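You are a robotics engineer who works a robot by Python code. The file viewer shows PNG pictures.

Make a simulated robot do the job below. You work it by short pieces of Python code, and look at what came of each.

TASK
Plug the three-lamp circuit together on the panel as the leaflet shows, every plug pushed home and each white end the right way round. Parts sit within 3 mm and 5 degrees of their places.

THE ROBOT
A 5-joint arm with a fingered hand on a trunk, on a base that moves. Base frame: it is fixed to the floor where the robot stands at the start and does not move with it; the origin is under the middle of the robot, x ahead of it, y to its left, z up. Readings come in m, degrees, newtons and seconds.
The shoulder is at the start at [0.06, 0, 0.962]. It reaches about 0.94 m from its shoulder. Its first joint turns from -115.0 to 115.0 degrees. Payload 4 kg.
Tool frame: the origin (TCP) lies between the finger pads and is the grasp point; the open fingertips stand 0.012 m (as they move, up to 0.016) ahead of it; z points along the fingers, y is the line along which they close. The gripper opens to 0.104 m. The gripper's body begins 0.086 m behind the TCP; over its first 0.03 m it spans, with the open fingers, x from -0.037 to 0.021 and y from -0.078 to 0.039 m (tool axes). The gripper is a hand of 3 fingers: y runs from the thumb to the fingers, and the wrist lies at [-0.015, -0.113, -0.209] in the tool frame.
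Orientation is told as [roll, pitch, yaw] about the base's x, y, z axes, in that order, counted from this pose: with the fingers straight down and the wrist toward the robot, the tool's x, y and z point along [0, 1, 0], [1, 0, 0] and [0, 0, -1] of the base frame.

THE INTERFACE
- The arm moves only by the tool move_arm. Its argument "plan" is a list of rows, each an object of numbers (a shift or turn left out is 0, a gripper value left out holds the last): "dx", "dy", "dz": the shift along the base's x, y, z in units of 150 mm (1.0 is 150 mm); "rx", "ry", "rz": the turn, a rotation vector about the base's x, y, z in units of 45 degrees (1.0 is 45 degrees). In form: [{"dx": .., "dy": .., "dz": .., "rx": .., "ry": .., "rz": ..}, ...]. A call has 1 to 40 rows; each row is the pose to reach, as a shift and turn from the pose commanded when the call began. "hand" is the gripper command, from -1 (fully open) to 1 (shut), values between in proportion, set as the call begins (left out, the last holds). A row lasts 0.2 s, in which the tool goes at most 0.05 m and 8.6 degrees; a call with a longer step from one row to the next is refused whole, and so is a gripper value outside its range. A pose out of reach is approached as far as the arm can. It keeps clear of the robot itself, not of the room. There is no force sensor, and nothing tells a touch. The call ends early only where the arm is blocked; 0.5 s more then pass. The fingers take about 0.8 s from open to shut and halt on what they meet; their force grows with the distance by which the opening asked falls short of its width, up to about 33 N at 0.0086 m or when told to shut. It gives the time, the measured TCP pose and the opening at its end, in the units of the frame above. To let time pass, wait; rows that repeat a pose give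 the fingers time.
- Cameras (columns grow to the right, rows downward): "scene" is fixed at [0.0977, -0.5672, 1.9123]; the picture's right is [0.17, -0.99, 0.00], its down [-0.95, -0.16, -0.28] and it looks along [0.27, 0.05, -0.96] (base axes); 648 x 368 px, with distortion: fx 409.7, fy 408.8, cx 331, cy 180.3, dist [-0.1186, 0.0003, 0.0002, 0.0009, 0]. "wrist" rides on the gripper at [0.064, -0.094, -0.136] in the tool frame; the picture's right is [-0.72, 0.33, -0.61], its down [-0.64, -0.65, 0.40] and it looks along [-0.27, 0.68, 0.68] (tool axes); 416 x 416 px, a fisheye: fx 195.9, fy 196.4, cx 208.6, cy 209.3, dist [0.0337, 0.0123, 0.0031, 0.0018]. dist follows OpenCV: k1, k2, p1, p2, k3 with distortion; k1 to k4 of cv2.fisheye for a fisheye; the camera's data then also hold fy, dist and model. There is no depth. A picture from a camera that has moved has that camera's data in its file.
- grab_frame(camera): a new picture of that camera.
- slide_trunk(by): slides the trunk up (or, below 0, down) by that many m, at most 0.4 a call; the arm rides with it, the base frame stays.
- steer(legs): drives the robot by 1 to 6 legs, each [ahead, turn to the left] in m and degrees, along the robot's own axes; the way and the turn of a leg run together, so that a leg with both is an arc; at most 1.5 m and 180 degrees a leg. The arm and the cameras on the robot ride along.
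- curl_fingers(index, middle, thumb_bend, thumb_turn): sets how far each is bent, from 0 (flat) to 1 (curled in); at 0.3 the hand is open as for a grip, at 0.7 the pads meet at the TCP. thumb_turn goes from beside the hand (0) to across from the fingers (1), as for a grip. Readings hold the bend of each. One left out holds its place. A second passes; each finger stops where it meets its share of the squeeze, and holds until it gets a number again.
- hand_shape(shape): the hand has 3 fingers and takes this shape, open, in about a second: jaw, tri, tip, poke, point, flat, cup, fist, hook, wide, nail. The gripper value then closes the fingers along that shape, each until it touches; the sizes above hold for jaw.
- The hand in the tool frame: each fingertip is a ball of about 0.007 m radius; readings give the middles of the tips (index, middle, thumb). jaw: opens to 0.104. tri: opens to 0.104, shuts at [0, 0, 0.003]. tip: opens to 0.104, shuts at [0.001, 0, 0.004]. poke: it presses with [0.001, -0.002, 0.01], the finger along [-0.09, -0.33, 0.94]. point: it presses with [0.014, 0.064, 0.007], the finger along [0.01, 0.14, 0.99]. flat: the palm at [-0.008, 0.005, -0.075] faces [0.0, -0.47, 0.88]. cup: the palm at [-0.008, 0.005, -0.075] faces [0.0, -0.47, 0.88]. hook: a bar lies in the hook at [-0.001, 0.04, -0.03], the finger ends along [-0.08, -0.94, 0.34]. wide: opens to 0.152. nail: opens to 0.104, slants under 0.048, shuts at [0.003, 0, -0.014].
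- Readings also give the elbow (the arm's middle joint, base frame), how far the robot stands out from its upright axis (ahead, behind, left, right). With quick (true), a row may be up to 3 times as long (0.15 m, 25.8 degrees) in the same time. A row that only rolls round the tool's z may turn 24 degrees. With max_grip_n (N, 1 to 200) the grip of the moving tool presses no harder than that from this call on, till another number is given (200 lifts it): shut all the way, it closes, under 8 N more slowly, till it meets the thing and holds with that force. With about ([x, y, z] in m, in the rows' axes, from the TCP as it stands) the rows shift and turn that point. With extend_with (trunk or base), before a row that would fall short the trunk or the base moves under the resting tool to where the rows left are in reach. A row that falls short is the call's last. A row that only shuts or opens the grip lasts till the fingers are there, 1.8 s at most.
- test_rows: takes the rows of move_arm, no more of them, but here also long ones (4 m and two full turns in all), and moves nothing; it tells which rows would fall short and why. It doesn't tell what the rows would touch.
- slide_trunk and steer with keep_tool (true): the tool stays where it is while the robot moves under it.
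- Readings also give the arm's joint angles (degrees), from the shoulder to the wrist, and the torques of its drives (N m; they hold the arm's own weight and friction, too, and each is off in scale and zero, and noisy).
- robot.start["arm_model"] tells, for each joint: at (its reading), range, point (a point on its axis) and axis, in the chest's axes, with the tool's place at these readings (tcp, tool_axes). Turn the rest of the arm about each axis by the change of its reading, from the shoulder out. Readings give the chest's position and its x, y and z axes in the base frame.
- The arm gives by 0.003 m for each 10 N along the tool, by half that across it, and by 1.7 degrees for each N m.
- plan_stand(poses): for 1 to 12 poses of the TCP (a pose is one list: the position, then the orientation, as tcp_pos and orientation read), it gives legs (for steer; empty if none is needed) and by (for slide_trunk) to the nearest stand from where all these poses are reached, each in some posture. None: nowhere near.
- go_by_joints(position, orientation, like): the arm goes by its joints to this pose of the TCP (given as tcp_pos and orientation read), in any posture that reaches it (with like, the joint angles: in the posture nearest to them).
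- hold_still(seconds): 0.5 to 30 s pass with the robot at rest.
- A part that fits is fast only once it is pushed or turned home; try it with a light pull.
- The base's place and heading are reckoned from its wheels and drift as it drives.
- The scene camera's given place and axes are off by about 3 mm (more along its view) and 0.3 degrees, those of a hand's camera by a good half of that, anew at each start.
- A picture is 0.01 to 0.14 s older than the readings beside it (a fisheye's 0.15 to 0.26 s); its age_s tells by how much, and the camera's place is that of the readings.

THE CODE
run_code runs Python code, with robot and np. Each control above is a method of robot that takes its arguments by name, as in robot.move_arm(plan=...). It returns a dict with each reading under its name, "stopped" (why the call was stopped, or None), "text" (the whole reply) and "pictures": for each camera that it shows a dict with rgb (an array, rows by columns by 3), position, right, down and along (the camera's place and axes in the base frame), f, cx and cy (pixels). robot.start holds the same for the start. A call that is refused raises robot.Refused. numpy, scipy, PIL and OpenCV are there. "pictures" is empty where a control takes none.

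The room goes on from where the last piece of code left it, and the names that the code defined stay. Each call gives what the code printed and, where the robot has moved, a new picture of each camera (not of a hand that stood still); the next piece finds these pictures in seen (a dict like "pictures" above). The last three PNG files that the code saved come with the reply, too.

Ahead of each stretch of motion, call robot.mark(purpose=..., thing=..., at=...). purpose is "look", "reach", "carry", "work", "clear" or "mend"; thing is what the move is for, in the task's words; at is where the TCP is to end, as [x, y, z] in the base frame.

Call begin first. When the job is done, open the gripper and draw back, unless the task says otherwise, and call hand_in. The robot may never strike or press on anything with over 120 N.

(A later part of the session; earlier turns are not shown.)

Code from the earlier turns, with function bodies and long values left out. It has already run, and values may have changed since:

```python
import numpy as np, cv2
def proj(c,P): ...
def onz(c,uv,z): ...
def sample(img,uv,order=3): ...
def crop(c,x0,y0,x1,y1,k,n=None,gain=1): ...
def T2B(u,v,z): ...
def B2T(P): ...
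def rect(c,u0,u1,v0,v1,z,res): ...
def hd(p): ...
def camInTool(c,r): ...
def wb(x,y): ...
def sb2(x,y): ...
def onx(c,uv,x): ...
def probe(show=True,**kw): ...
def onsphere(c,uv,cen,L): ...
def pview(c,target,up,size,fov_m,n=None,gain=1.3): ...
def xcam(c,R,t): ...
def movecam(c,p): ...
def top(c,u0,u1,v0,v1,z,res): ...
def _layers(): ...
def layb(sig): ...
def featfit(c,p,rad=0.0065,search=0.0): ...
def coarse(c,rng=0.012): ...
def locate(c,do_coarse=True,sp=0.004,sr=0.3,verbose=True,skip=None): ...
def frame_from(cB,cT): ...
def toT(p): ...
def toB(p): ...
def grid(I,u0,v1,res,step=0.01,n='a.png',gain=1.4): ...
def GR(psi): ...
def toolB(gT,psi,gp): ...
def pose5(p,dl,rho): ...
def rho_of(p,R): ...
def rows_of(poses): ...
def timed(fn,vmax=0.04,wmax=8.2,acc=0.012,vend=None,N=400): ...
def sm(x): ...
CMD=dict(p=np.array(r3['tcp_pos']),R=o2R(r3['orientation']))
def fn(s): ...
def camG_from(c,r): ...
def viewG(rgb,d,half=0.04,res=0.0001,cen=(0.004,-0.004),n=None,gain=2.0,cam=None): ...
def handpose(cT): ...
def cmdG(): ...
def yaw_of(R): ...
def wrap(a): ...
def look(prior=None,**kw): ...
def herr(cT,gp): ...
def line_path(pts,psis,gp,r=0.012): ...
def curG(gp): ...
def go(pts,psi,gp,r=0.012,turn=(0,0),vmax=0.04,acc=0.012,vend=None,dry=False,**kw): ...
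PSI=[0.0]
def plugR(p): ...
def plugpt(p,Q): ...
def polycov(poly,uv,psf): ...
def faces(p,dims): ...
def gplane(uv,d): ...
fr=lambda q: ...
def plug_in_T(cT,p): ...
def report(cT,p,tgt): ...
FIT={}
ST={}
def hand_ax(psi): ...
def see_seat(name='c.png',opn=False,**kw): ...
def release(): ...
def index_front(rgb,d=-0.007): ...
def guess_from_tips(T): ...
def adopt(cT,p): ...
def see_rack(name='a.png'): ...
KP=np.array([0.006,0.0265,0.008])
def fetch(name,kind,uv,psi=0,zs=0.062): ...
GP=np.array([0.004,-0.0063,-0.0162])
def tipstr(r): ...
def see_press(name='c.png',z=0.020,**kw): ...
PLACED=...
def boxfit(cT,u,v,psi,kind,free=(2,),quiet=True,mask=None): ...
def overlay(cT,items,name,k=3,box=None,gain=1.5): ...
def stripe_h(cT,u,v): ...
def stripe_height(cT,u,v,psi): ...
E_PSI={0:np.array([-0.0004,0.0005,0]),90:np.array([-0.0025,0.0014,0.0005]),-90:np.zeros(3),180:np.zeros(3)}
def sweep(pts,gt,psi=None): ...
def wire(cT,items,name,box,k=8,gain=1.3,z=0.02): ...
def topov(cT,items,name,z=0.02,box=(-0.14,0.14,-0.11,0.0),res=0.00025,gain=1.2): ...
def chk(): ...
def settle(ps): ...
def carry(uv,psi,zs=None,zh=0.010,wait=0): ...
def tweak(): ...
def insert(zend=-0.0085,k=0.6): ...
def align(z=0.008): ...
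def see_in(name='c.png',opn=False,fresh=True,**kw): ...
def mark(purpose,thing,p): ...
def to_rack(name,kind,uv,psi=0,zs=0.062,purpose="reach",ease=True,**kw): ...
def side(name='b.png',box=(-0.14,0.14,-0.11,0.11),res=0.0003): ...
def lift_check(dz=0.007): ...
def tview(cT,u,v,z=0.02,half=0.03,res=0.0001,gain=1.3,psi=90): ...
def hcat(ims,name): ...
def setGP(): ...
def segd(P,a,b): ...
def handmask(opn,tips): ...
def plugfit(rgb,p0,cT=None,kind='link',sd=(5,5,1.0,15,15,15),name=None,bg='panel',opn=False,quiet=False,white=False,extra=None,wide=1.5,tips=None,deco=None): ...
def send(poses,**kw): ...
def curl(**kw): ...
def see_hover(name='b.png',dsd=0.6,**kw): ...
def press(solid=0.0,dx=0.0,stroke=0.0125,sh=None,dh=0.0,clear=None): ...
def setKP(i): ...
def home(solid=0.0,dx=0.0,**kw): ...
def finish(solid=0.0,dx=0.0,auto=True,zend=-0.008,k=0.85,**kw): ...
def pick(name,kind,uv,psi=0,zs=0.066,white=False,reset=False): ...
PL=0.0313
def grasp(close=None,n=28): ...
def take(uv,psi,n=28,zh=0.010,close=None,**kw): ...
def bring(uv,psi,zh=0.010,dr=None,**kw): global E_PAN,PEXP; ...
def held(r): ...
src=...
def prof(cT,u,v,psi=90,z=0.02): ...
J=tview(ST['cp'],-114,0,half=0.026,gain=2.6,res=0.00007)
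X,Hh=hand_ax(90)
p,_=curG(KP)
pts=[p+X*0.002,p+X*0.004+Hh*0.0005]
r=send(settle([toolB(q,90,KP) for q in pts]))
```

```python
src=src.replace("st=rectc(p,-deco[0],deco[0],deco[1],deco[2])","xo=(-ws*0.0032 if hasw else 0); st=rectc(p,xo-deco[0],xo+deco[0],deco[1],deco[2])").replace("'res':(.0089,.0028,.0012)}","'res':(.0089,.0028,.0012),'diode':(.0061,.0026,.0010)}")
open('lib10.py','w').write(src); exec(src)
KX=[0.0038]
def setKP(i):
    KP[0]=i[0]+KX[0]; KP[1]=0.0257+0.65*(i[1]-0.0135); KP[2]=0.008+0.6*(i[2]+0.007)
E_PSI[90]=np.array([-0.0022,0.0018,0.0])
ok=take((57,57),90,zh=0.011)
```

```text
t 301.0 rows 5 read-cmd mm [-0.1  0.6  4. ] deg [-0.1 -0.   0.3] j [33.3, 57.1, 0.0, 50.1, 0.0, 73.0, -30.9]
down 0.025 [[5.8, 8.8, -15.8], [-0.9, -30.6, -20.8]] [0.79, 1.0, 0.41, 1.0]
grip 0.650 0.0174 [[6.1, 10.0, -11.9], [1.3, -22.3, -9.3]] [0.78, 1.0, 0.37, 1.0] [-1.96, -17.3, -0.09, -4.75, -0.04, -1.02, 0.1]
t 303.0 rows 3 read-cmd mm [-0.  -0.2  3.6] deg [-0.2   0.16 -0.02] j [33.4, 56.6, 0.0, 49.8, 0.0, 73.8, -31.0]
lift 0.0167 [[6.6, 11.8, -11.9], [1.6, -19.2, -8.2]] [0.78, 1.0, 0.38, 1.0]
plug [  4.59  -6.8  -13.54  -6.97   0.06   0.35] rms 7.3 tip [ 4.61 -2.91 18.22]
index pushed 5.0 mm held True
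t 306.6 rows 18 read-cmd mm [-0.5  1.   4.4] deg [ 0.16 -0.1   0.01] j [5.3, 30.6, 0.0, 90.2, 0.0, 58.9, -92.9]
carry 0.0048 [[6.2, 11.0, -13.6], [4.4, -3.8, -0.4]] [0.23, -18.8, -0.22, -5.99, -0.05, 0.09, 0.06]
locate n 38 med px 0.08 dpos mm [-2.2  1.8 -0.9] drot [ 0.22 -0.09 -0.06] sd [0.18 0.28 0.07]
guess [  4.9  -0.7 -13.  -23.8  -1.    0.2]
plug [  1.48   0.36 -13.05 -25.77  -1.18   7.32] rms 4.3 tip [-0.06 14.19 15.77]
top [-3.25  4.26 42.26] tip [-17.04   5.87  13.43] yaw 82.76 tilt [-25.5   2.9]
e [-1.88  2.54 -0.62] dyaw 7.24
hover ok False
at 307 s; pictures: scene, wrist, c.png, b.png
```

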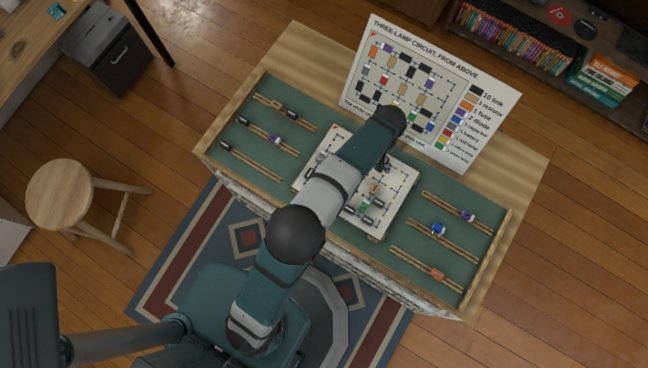

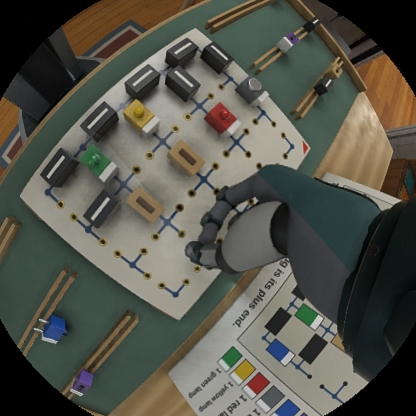

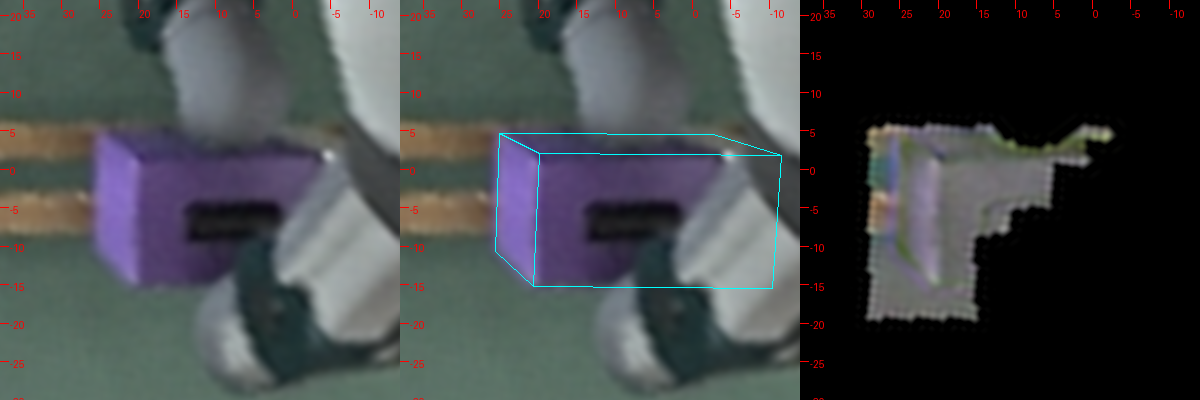

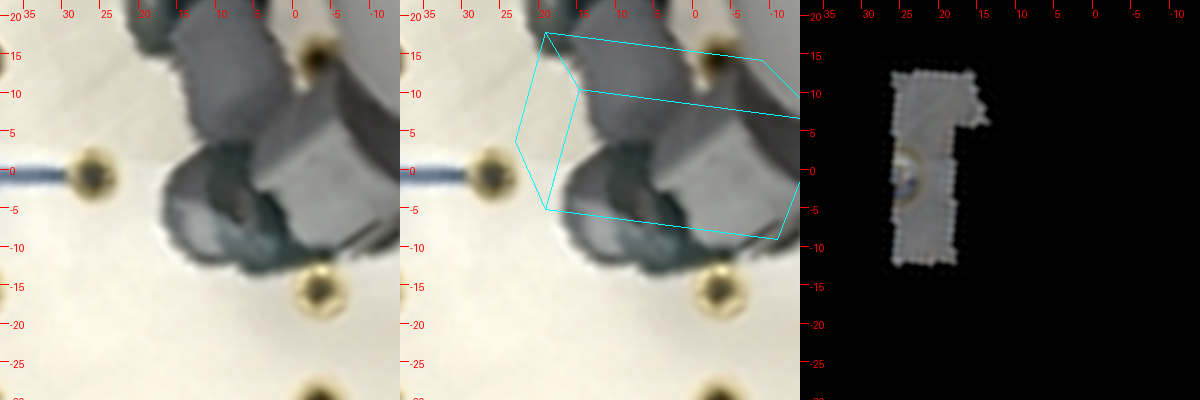

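```python
cT=ST['ch']
wire(cT,[('diode',313,70,0)],'a.png',(55,355,125,410),k=12,z=0.008)
S=seen['scene']; crop(S,410,180,510,260,8,'b.png',1.2)
print(cT['position'])
```

```text
[ 0.0476 -0.0021  0.1947]
at 307 s; pictures: a.png, b.png
```

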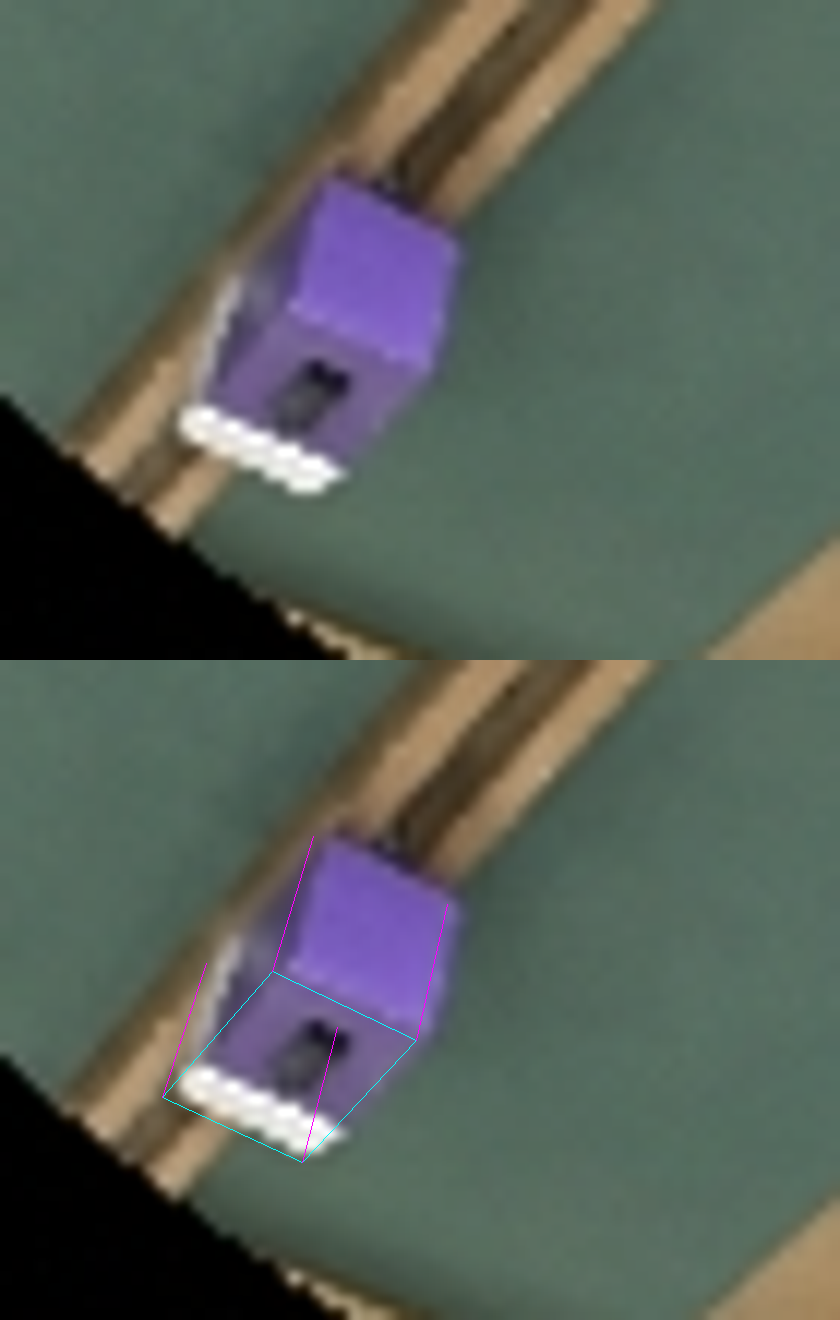

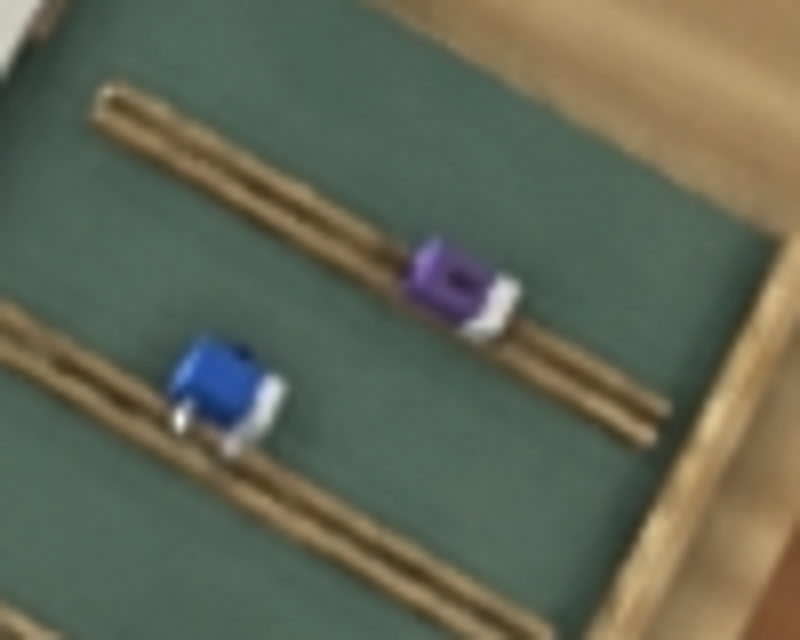

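```python
def pick(name,kind,uv,psi=0,zs=0.066,white=False,reset=False,hand=0.95,purpose='reach'):
    if reset:
        r=to_rack(name,kind,uv,psi,zs=zs,ease=False,hand=hand,max_grip_n=10,purpose=purpose); print(r['bend'])
        r=curl(thumb_bend=0.47,thumb_turn=0.99); ST['tips0']=hd(r['fingertips']); print('open',r['grip_width'],tipstr(r))
    else: r=to_rack(name,kind,uv,psi,zs=zs,purpose=purpose)
    ST['white']=white
    p=see_rack()
    ok=FIT['rms']<10.5 and np.linalg.norm((ST['src']-ST['srcC'])[:2])<0.005
    i=ST['tips0'][0]*1e3; okf=9.0<i[1]<14.5 and -13<i[2]<-5.5
    print('rack ok',ok,'fingers ok',okf)
    return ok and okf
def held(r):
    i=hd(r['fingertips'])[0]; d=np.linalg.norm(i-ST['tips0'][0])
    ok=0.0145<r['grip_width']<0.0186 and d>0.0018 and ST['pl'][2]<min(-10.5,i[2]*1e3-3.5) and FIT['rms']<10.5 and (r['bend'][2]>0.58 or (r['grip_width']<0.018 and d>0.002))
    print('index pushed %.1f mm'%(d*1e3),'held',ok); return ok
ok=pick('diode','diode',(313,70),zs=0.056,reset=True,purpose='mend')
```

```text
t 310.0 rows 15 read-cmd mm [ 1.3 -0.7  2.4] deg [-0.1   0.16 -0.12] j [33.1, 57.8, 0.0, 43.9, 0.0, 78.4, -30.6]
tips 0.0016 [[3.2, 14.8, -5.1], [2.1, 2.0, -17.3]]
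[0.75, 0.93, 0.5, 1.0]
open 0.0236 [[3.2, 14.8, -5.1], [6.7, -21.9, -17.8]]
locate n 7 med px 0.08 dpos mm [ 0.8 -0.5 -0.8] drot [-0.02 -0.01 -0.  ] sd [0.46 0.57 0.6 ]
plug [  6.79 -10.26  12.89   0.85   0.64   0.57] rms 6.4 tip [  7.15 -10.74  44.88]
plug minus expected [ 2.79  1.16 -0.11  0.85  0.64  0.57]
e by plug [ 2.79 -1.16 -0.11]
rack ok True fingers ok False
at 311 s; pictures: scene, wrist, a.png
```

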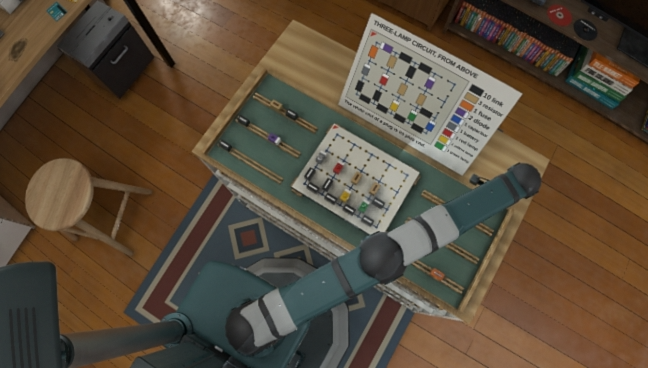

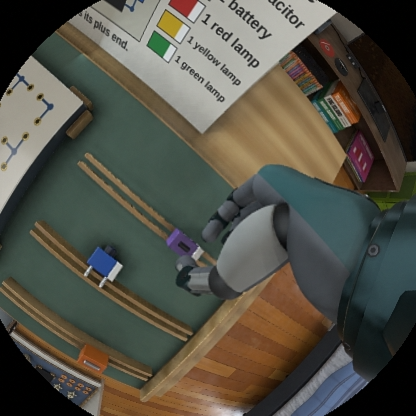

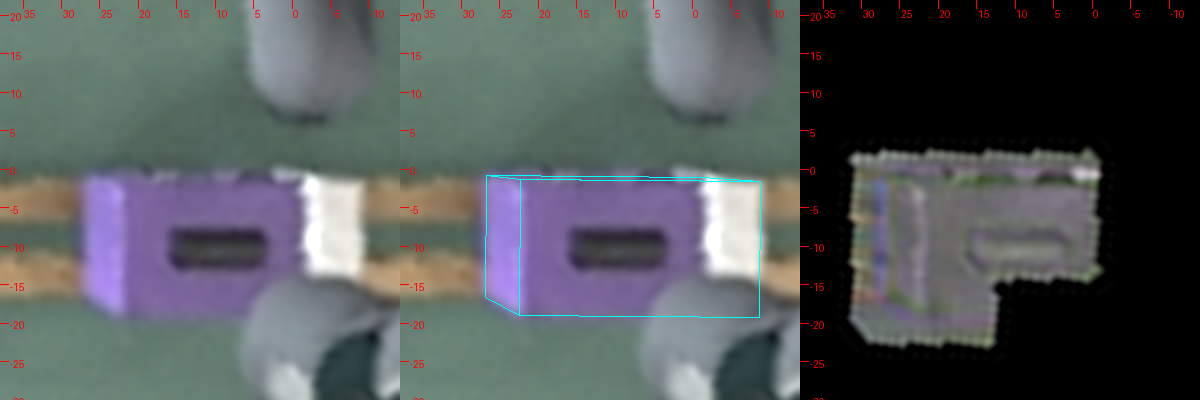

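```python
KX[0]=0.0015
ok=take((57,57),90,zh=0.011,n=14,close=0.634)
```

```text
t 312.6 rows 4 read-cmd mm [0.1 0.6 5. ] deg [ 0.  -0.   0.1] j [33.1, 56.2, 0.0, 48.4, 0.0, 75.4, -30.6]
part 0.0313 [[3.2, 14.8, -5.1], [4.1, -29.1, -20.7]] [0.75, 0.93, 0.4, 1.0]
t 313.7 rows 3 read-cmd mm [0.4 1.2 3.5] deg [ 0.  -0.   0.1] j [33.2, 56.7, 0.0, 50.4, 0.0, 73.0, -30.7]
down 0.032 [[3.2, 14.8, -5.1], [4.1, -29.1, -20.7]] [0.75, 0.93, 0.36, 1.0]
grip 0.634 0.0186 [[4.0, 14.5, -5.5], [1.7, -18.9, -10.3]] [0.75, 0.93, 0.4, 1.0] [0.1, -24.26, -0.36, -6.48, -0.03, -0.03, 0.03]
t 315.8 rows 3 read-cmd mm [0.3 2.1 4.1] deg [ 0.  -0.   0.1] j [33.3, 56.2, 0.0, 50.2, 0.0, 73.6, -30.8]
lift 0.0168 [[2.2, 15.7, -3.9], [3.3, -16.1, -10.1]] [0.74, 0.93, 0.48, 1.0]
plug [  2.84  -1.02 -12.56   5.57   2.62   2.4 ] rms 5.4 tip [ 4.36 -4.1  19.26]
index pushed 1.8 mm held False
at 316 s; pictures: scene, wrist, c.png
```

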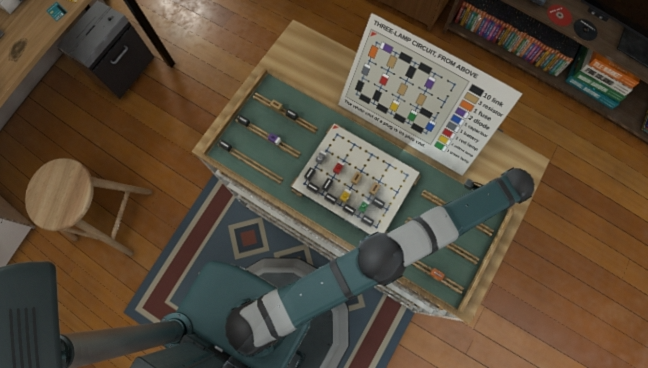

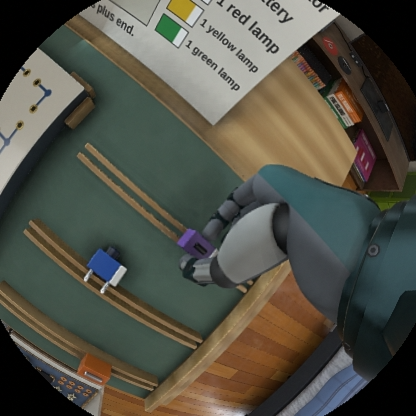

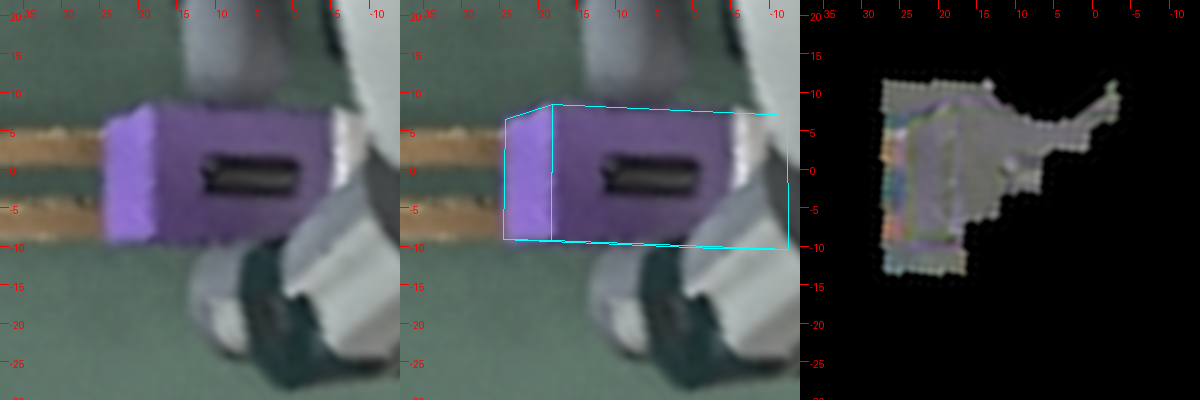

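```python
ST['mend']=True; mark('mend','diode',CMD['p'])
r=curl(thumb_bend=0.49); ST['tips0']=hd(r['fingertips']); print('open',r['grip_width'],tipstr(r),r['bend'])
Wg=robot.grab_frame(camera='wrist')['pictures']['wrist']; R,t=cmdG(); g=R.T@(ST['srcC']-t)*1e3
p=plugfit(Wg['rgb'],np.r_[g,0,0,0],kind='diode',bg='rail',opn=True,sd=(5,5,0.3,0.5,0.5,2),name='a.png',wide=2.25); print(g)
ST['srcC']=R@(p[:3]*1e-3)+t
```

```text
open 0.0326 [[3.0, 15.4, -5.1], [-0.1, -31.1, -18.8]] [0.75, 0.93, 0.41, 1.0]
plug [ 3.36 -2.95 -8.11 -0.18  1.14  1.54] rms 4.6 tip [ 3.99 -2.84 23.89]
[ 4.     -1.0283 -8.1   ]
at 317 s; pictures: scene, wrist, a.png
```

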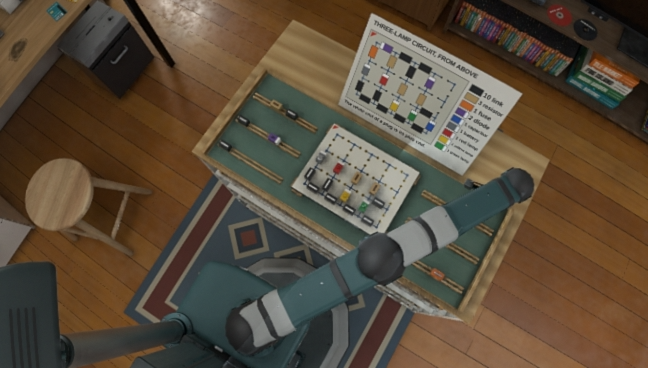

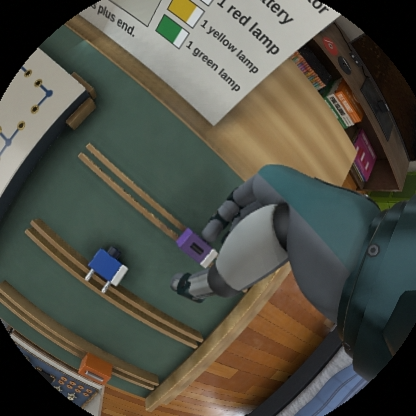

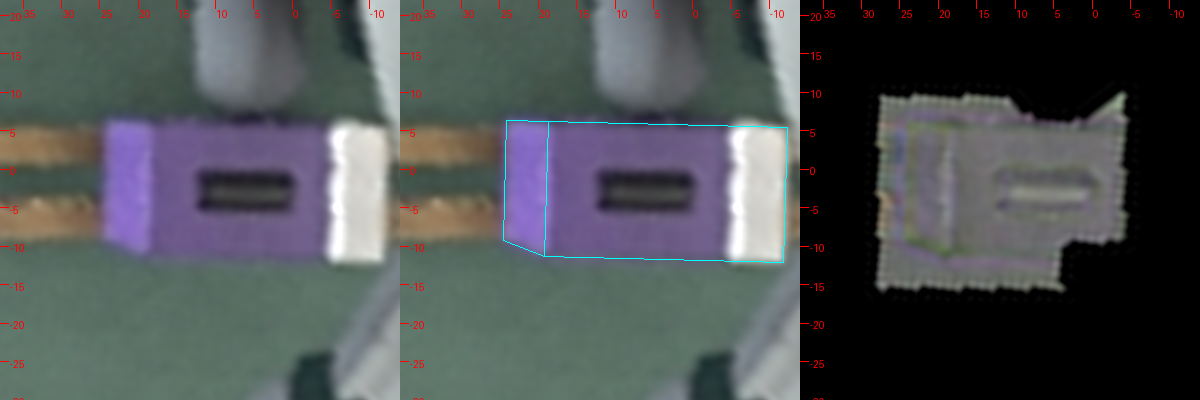

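```python
X,Hh=hand_ax(0); GP[1]=-0.001; GP[2]=-0.0148; p0,_=curG(GP); t=ST['srcC'].copy()
r=send([toolB(p0+(t-p0)*np.array([s,s*s,s]),PSI[0],GP) for s in(0.55,1)],max_grip_n=20); print('down',r['grip_width'],tipstr(r),r['bend'])
r=curl(thumb_bend=0.652); print('grip',r['grip_width'],tipstr(r),r['bend'],r['joint torques'])
ST['mend']=False
r=lift_check(); held(r)
```

```text
t 317.4 rows 2 read-cmd mm [-0.1 -0.1  3.2] deg [-0.    0.16 -0.02] j [33.3, 56.0, 0.0, 51.7, 0.0, 72.4, -30.9]
down 0.0322 [[3.0, 15.4, -5.1], [0.8, -29.4, -18.4]] [0.75, 0.93, 0.43, 1.0]
grip 0.017 [[3.0, 17.1, -2.8], [1.1, -14.5, -6.4]] [0.74, 0.93, 0.65, 1.0] [-0.2, -21.32, -0.18, -5.58, -0.04, -0.73, 0.05]
t 319.4 rows 3 read-cmd mm [-0.5  1.2  1.7] deg [-0.  -0.   0.2] j [33.4, 55.6, 0.0, 51.4, 0.0, 73.0, -31.0]
lift 0.0153 [[2.6, 18.3, 0.6], [1.6, -11.4, -5.2]] [0.72, 0.93, 0.66, 1.0]
plug [  3.82   2.56 -12.08   5.37   1.35   1.4 ] rms 5.9 tip [ 4.61 -0.42 19.77]
index pushed 6.5 mm held True
at 319 s; pictures: scene, wrist, c.png
```

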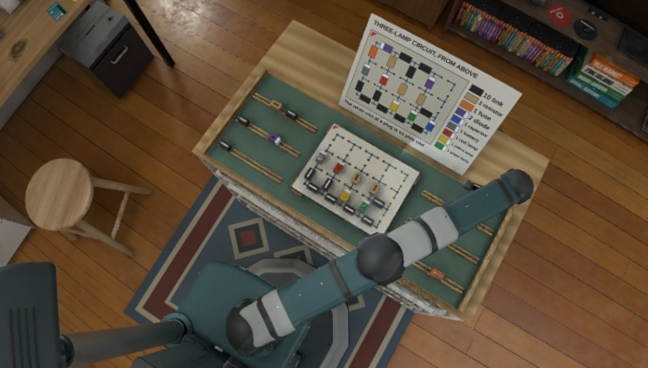

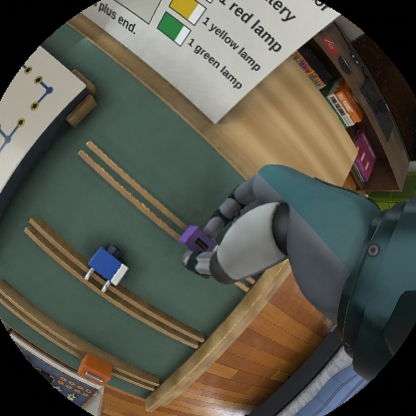

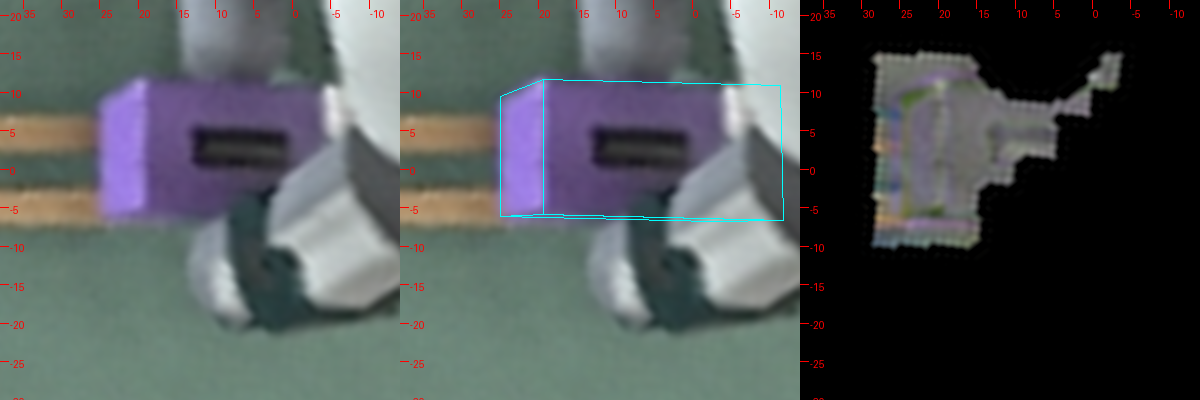

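```python
ok=bring((57,57),90,zh=0.011,dr=6)
```

```text
t 323.0 rows 18 read-cmd mm [-1.5  0.6  3.7] deg [0.08 0.   0.22] j [5.1, 30.6, 0.0, 90.1, 0.0, 59.3, -93.4]
carry 0.0136 [[2.3, 15.6, -4.6], [1.4, -14.0, -7.2]] [0.27, -18.76, -0.21, -5.92, -0.04, 0.09, 0.08]
locate n 40 med px 0.09 dpos mm [-2.8  2.1 -0.7] drot [-0.02 -0.04  0.09] sd [0.18 0.28 0.07]
guess [  4.1   1.  -11.6   5.6  -1.    0.7]
plug [  3.5   -4.39 -11.46  14.17  -8.02  21.04] rms 8.0 tip [  0.61 -12.83  19.28]
top [ 0.59  1.66 41.54] tip [ 9.    4.68 10.81] yaw 69.76 tilt [15.2  5.4]
e [-2.82  2.03 -0.71] dyaw 20.24
hover ok False
at 323 s; pictures: scene, wrist, b.png
```

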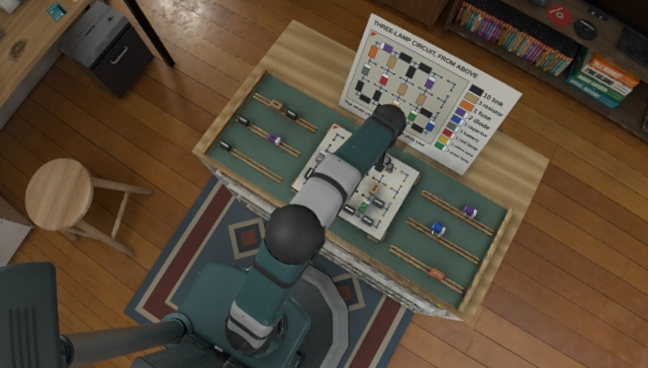

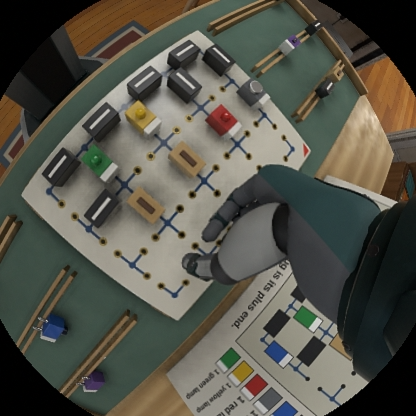

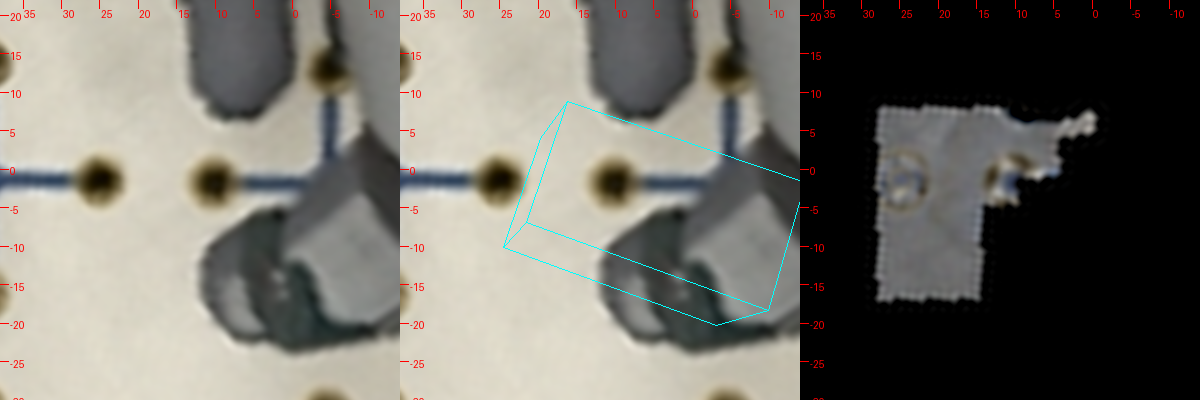

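```python
cT=ST['ch']; CT_D1=cT
crop(cT,25,295,135,410,9,'a.png',1.5)
S=seen['scene']; crop(S,410,180,510,260,8,'b.png',1.2)
I=top(cT,0.20,0.40,-0.06,0.13,-0.012,0.00025); grid(I,0.20,0.13,0.00025,n='c.png')
```

```text
at 323 s; pictures: a.png, b.png, c.png
```

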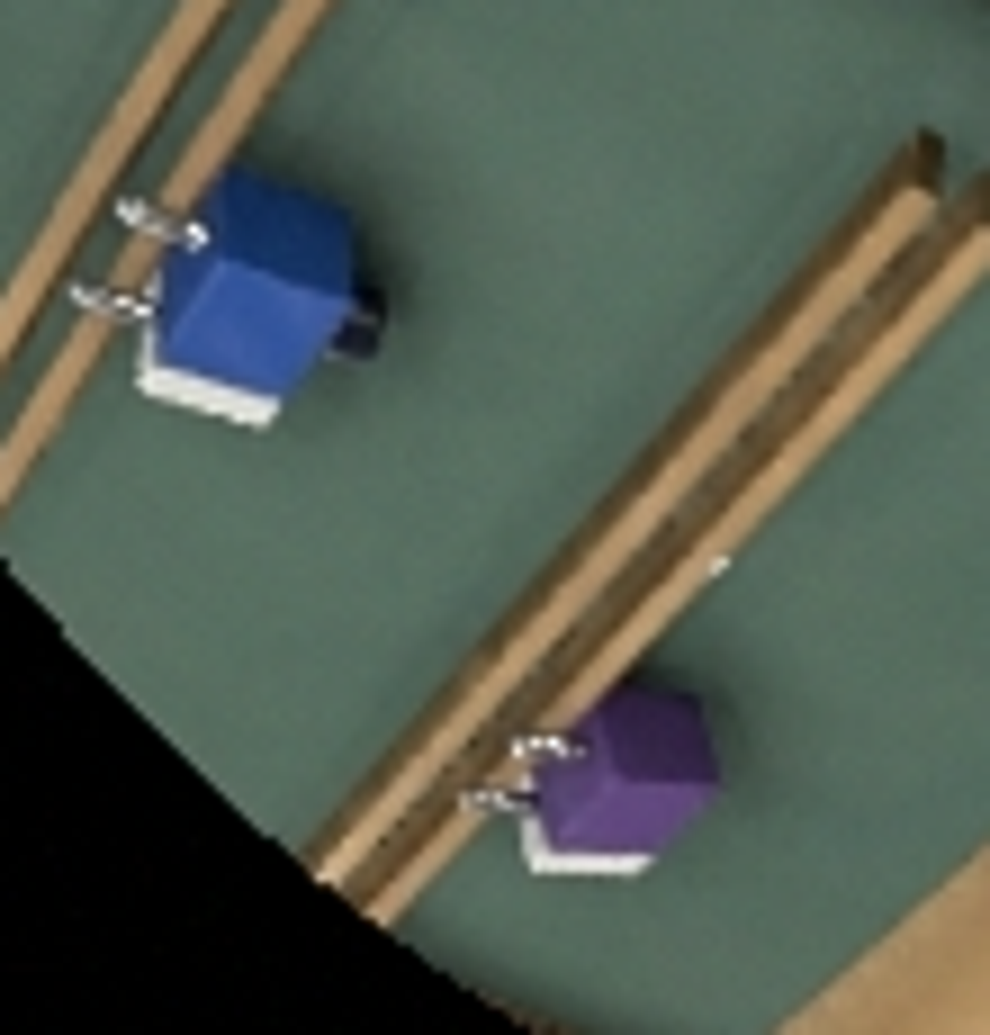

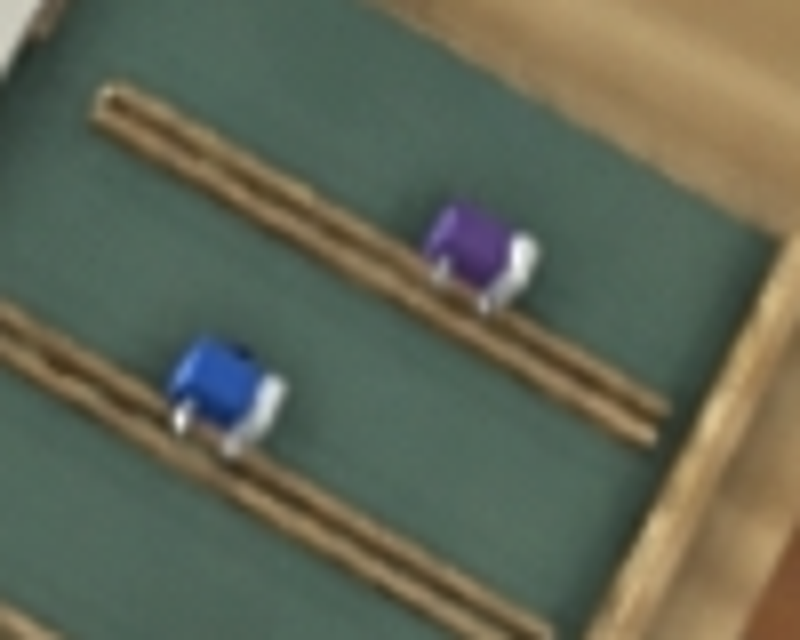

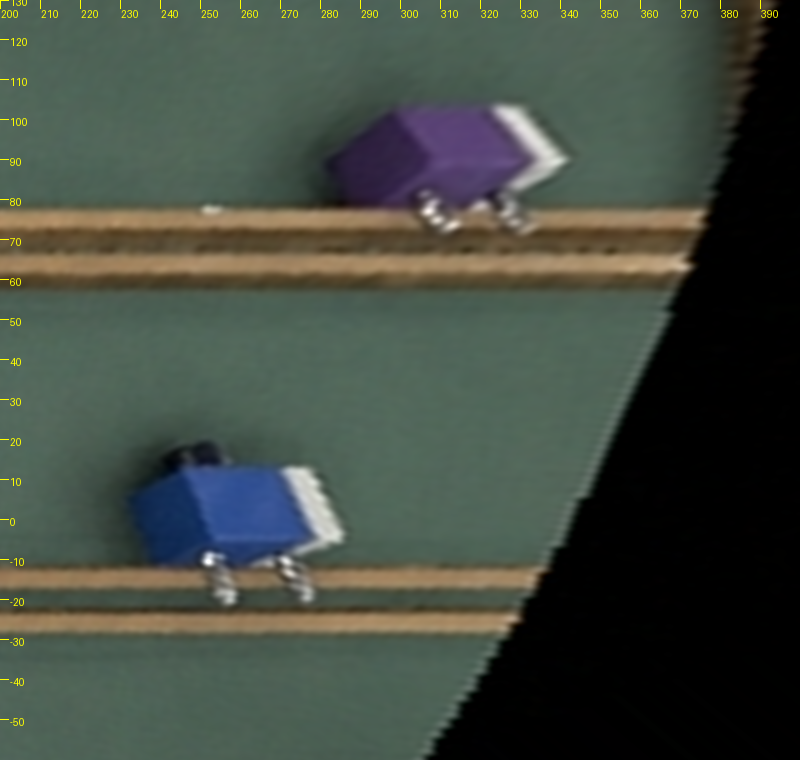

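```python
def pick(name,kind,uv,psi=0,zs=0.066,white=False,reset=False,purpose='reach'):
    if reset:
        ST.clear(); ST.update(name=name,kind=kind,src=np.array([uv[0]*1e-3,uv[1]*1e-3,0.008]),psi0=psi)
        GP[1],GP[2]=-0.0063,-0.016
        p,_=curG(GP); t=ST['src']+hand_ax(psi)[1]*0.0025; mark(purpose,name,toolB(t,psi,GP)[0])
        z1=max(zs,p[2]+0.022)
        r=go([[p[0],p[1],z1],[t[0],t[1],zs]],psi,GP,r=0.016,turn=(0.015,0.0),hand=0.9,max_grip_n=8); print(r['grip_width'],tipstr(r))
        p0,_=curG(GP); hov=t+[0,0,0.030]
        r=send([toolB(p0+(hov-p0)*s,psi,GP) for s in(0.2,0.6,0.92,1)],hand=0.97); print('shut',r['grip_width'],tipstr(r),r['bend'])
        r=curl(thumb_bend=0.47,thumb_turn=0.99); ST['tips0']=hd(r['fingertips']); print('open',r['grip_width'],tipstr(r),r['bend'])
    else: r=to_rack(name,kind,uv,psi,zs=zs,purpose=purpose)
    ST['white']=white
    p=see_rack()
    ok=FIT['rms']<10.5 and np.linalg.norm((ST['src']-ST['srcC'])[:2])<0.005
    i=ST['tips0'][0]*1e3; okf=10.0<i[1]<13.8 and -12<i[2]<-6.0
    print('rack ok',ok,'fingers ok',okf)
    return ok and okf
ok=pick('diode','diode',(-259,-20),zs=0.066,reset=True)
```

```text
t 326.5 rows 15 read-cmd mm [-0.4 -0.9  2.5] deg [-0.1 -0.   0.1] j [-23.9, 29.8, 0.0, 88.1, 0.0, 62.2, 26.4]
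0.0061 [[4.1, 16.3, -5.4], [3.0, 0.7, -17.9]]
t 327.8 rows 4 read-cmd mm [-0.8 -0.5  3.2] deg [-0.1 -0.   0.1] j [-23.8, 32.0, 0.0, 89.5, 0.0, 58.6, 26.3]
shut 0.0 [[4.4, 12.2, -8.1], [3.0, 4.6, -16.2]] [0.76, 0.97, 0.52, 1.0]
open 0.015 [[4.8, 10.1, -13.7], [5.9, -19.5, -17.2]] [0.78, 0.99, 0.5, 1.0]
plug [ 3.12 -9.48 13.91 -0.05  0.15 -0.33] rms 4.8 tip [ 3.2  -9.45 45.91]
plug minus expected [-0.88 -0.68 -0.09 -0.05  0.15 -0.33]
e by plug [-0.88  0.68 -0.09]
rack ok True fingers ok False
at 329 s; pictures: scene, wrist, a.png
```

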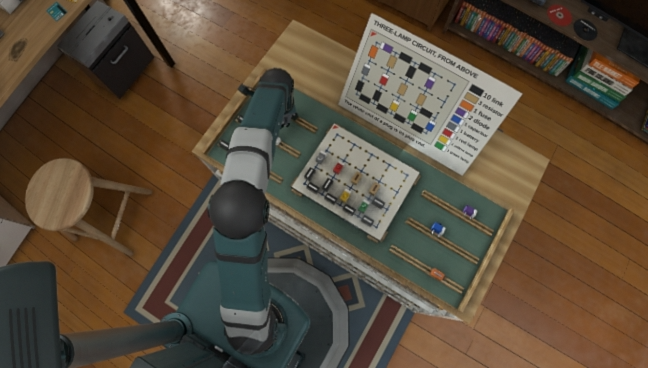

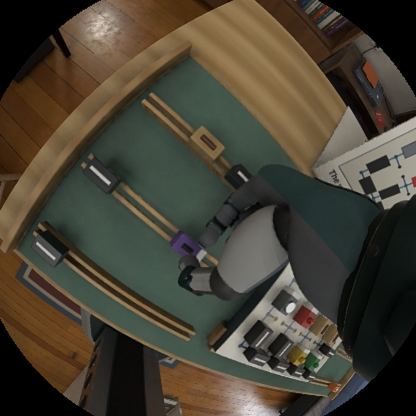

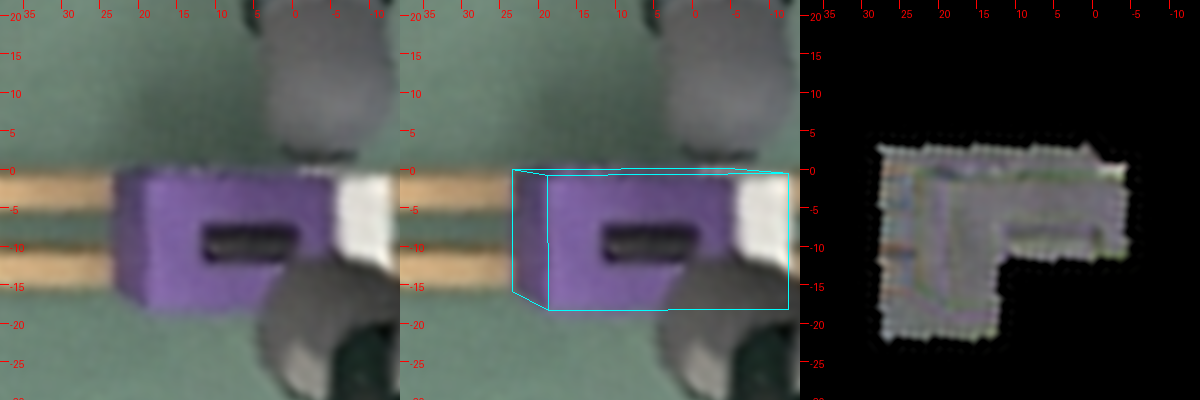

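```python
def setGP():
    i=ST['tips0'][0]; GP[1]=i[1]-0.0177; GP[2]=min(-0.015,max(-0.0170,i[2]-0.0072),i[2]-0.0041)
KX[0]=0.002
r=grasp(n=25,close=0.652)
if r is not None and (r['bend'][2]>0.58 or hd(r['fingertips'])[2][1]>-0.0225):
    r=lift_check(); held(r)
```

```text
t 330.3 rows 4 read-cmd mm [0.3 0.  3.1] deg [-0.1 -0.   0.1] j [-23.7, 32.9, 0.0, 90.5, 0.0, 56.7, 26.2]
part 0.0262 [[4.8, 10.1, -13.7], [1.6, -29.7, -20.0]] [0.78, 0.99, 0.38, 1.0]
t 331.5 rows 4 read-cmd mm [-0.6  0.8  3.9] deg [-0.1   0.08  0.04] j [-23.9, 33.7, 0.0, 92.2, 0.0, 54.2, 26.3]
down 0.0293 [[4.8, 10.1, -13.7], [1.3, -32.2, -21.0]] [0.78, 0.99, 0.36, 1.0]
grip 0.652 0.0188 [[4.8, 10.5, -12.0], [2.1, -22.5, -10.8]] [0.78, 0.99, 0.38, 1.0] [-0.04, -17.59, -0.38, -5.39, -0.02, -0.33, 0.07]
at 333 s; pictures: scene, wrist
```

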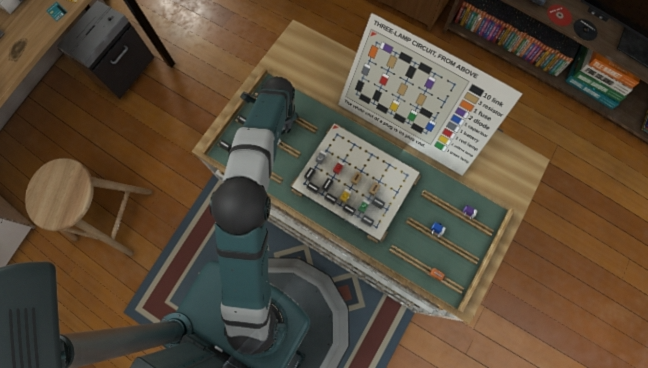

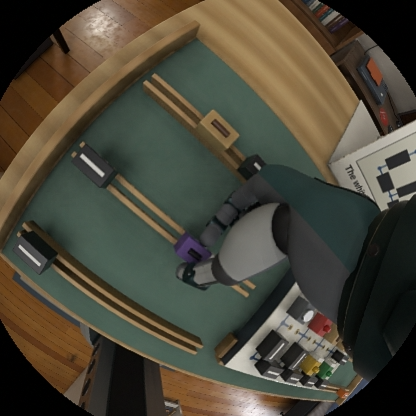

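```python
def depth_check():
    Wg=robot.grab_frame(camera='wrist')['pictures']['wrist']
    p=plugfit(Wg['rgb'],ST['pl'],kind=ST['kind'],bg='rail',sd=(5,5,12,8,2,8),white=ST.get('white',False),wide=1.5)
    R,t=cmdG(); print('if left behind',np.round(R.T@(ST['srcC']-t)*1e3,1)); return p
r=lift_check(); held(r); print(r['joint torques']); p=depth_check()
```

```text
t 333.8 rows 3 read-cmd mm [-0.3 -0.1  3.4] deg [-0.1 -0.   0.1] j [-23.9, 32.9, 0.0, 92.4, 0.0, 54.8, 26.4]
lift 0.0186 [[6.1, 11.9, -13.6], [3.4, -21.8, -10.5]] [0.78, 0.99, 0.4, 1.0]
plug [  6.6   -6.98 -15.31  -6.39  -1.79   0.92] rms 6.7 tip [ 5.58 -3.43 16.48]
index pushed 2.2 mm held False
[0.18, -19.06, -0.17, -5.62, -0.05, 0.07, 0.01]
plug [  6.11  -7.15 -13.48  -5.9   -1.77   1.23] rms 6.8 tip [ 5.09 -3.87 18.34]
if left behind [  4.   -3.2 -10.9]
at 334 s; pictures: scene, wrist, c.png
```

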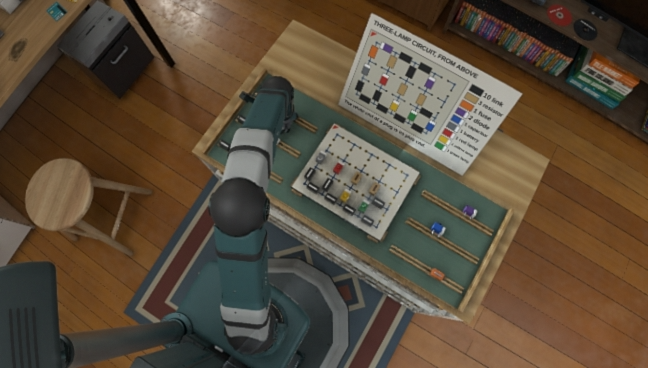

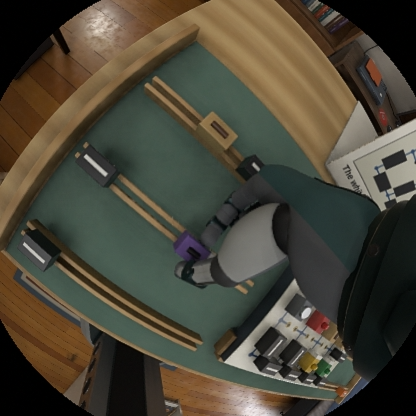

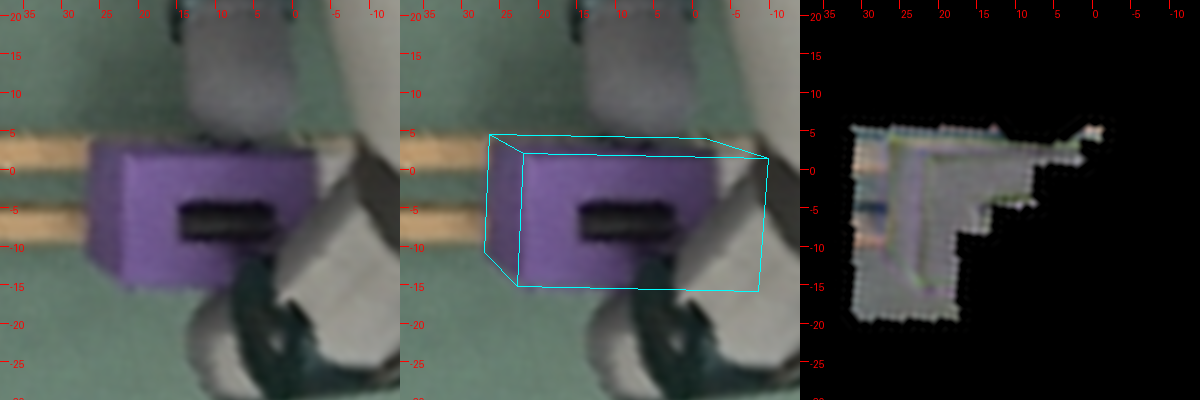

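```python
ST['mend']=True; X,Hh=hand_ax(0); p0,_=curG(GP); t=p0+[0,0,-0.0055]
mark('mend','diode',toolB(t,0,GP)[0])
r=send([toolB(p0+(t-p0)*s,0,GP) for s in(0.55,1)])
r=curl(thumb_bend=0.49); print('open',r['grip_width'],tipstr(r))
GP[1],GP[2]=-0.0063,-0.016; p0,_=curG(GP); hov=ST['srcC']+Hh*0.0025+[0,0,0.030]
r=send([toolB(p0+(hov-p0)*np.array([s,s,z]),0,GP) for s,z in((0.5,0.15),(0.8,0.5),(1,0.85),(1,1))]); print(r['grip_width'],tipstr(r))
r=send([(CMD['p'],CMD['R'])]*3,hand=0.9,max_grip_n=10); print('pre',r['grip_width'],tipstr(r),r['bend'])
```

```text
t 334.5 rows 2 read-cmd mm [-0.5 -0.2  3.8] deg [-0.1 -0.   0.1] j [-23.9, 33.4, 0.0, 92.4, 0.0, 54.3, 26.4]
open 0.0238 [[5.5, 10.6, -13.3], [0.4, -28.2, -17.2]]
t 336.6 rows 4 read-cmd mm [-0.4  2.   4.2] deg [ 0.   -0.08  0.06] j [-23.7, 31.7, 0.0, 89.7, 0.0, 58.6, 26.2]
0.0233 [[5.5, 10.6, -13.3], [-0.4, -28.7, -17.2]]
t 338.6 rows 3 read-cmd mm [-0.5  2.1  3.8] deg [-0.1  -0.08  0.16] j [-23.7, 31.8, 0.0, 89.6, 0.0, 58.7, 26.2]
pre 0.007 [[3.8, 16.1, -5.3], [3.1, 0.2, -18.7]] [0.74, 0.93, 0.5, 1.0]
at 339 s; pictures: scene, wrist
```

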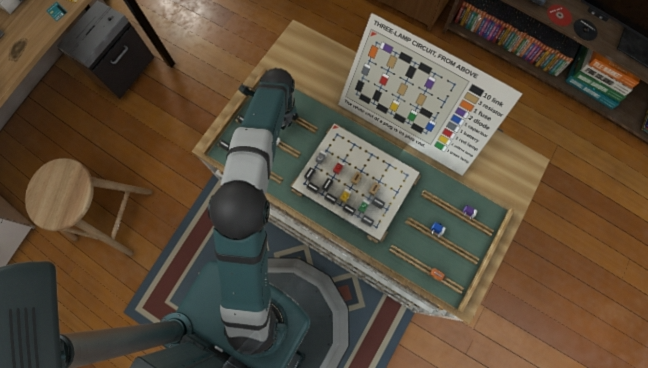

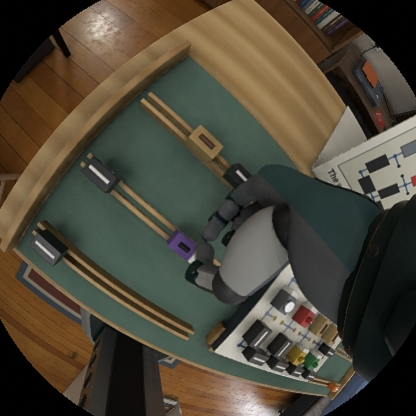

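```python
r=send([(CMD['p'],CMD['R'])],hand=0.97,max_grip_n=2.5); print('shut',r['grip_width'],tipstr(r),r['bend'])
r=curl(thumb_bend=0.47,thumb_turn=0.99); ST['tips0']=hd(r['fingertips']); print('open',r['grip_width'],tipstr(r),r['bend'])
p=see_rack()
```

```text
t 339.5 rows 1 read-cmd mm [-0.5  2.1  3.8] deg [-0.1  -0.08  0.16] j [-23.7, 31.8, 0.0, 89.6, 0.0, 58.7, 26.2]
shut 0.0002 [[4.2, 11.6, -7.1], [1.6, 3.1, -16.4]] [0.76, 0.95, 0.5, 1.0]
open 0.0044 [[4.7, 11.4, -8.2], [1.7, -7.1, -16.5]] [0.76, 0.96, 0.5, 1.0]
plug [  6.43 -10.71  14.1    0.01  -0.03  -0.29] rms 5.3 tip [  6.41 -10.72  46.1 ]
plug minus expected [ 1.54 -2.59  0.01  0.01 -0.03 -0.29]
e by plug [1.54 2.59 0.01]
at 341 s; pictures: scene, wrist, a.png
```

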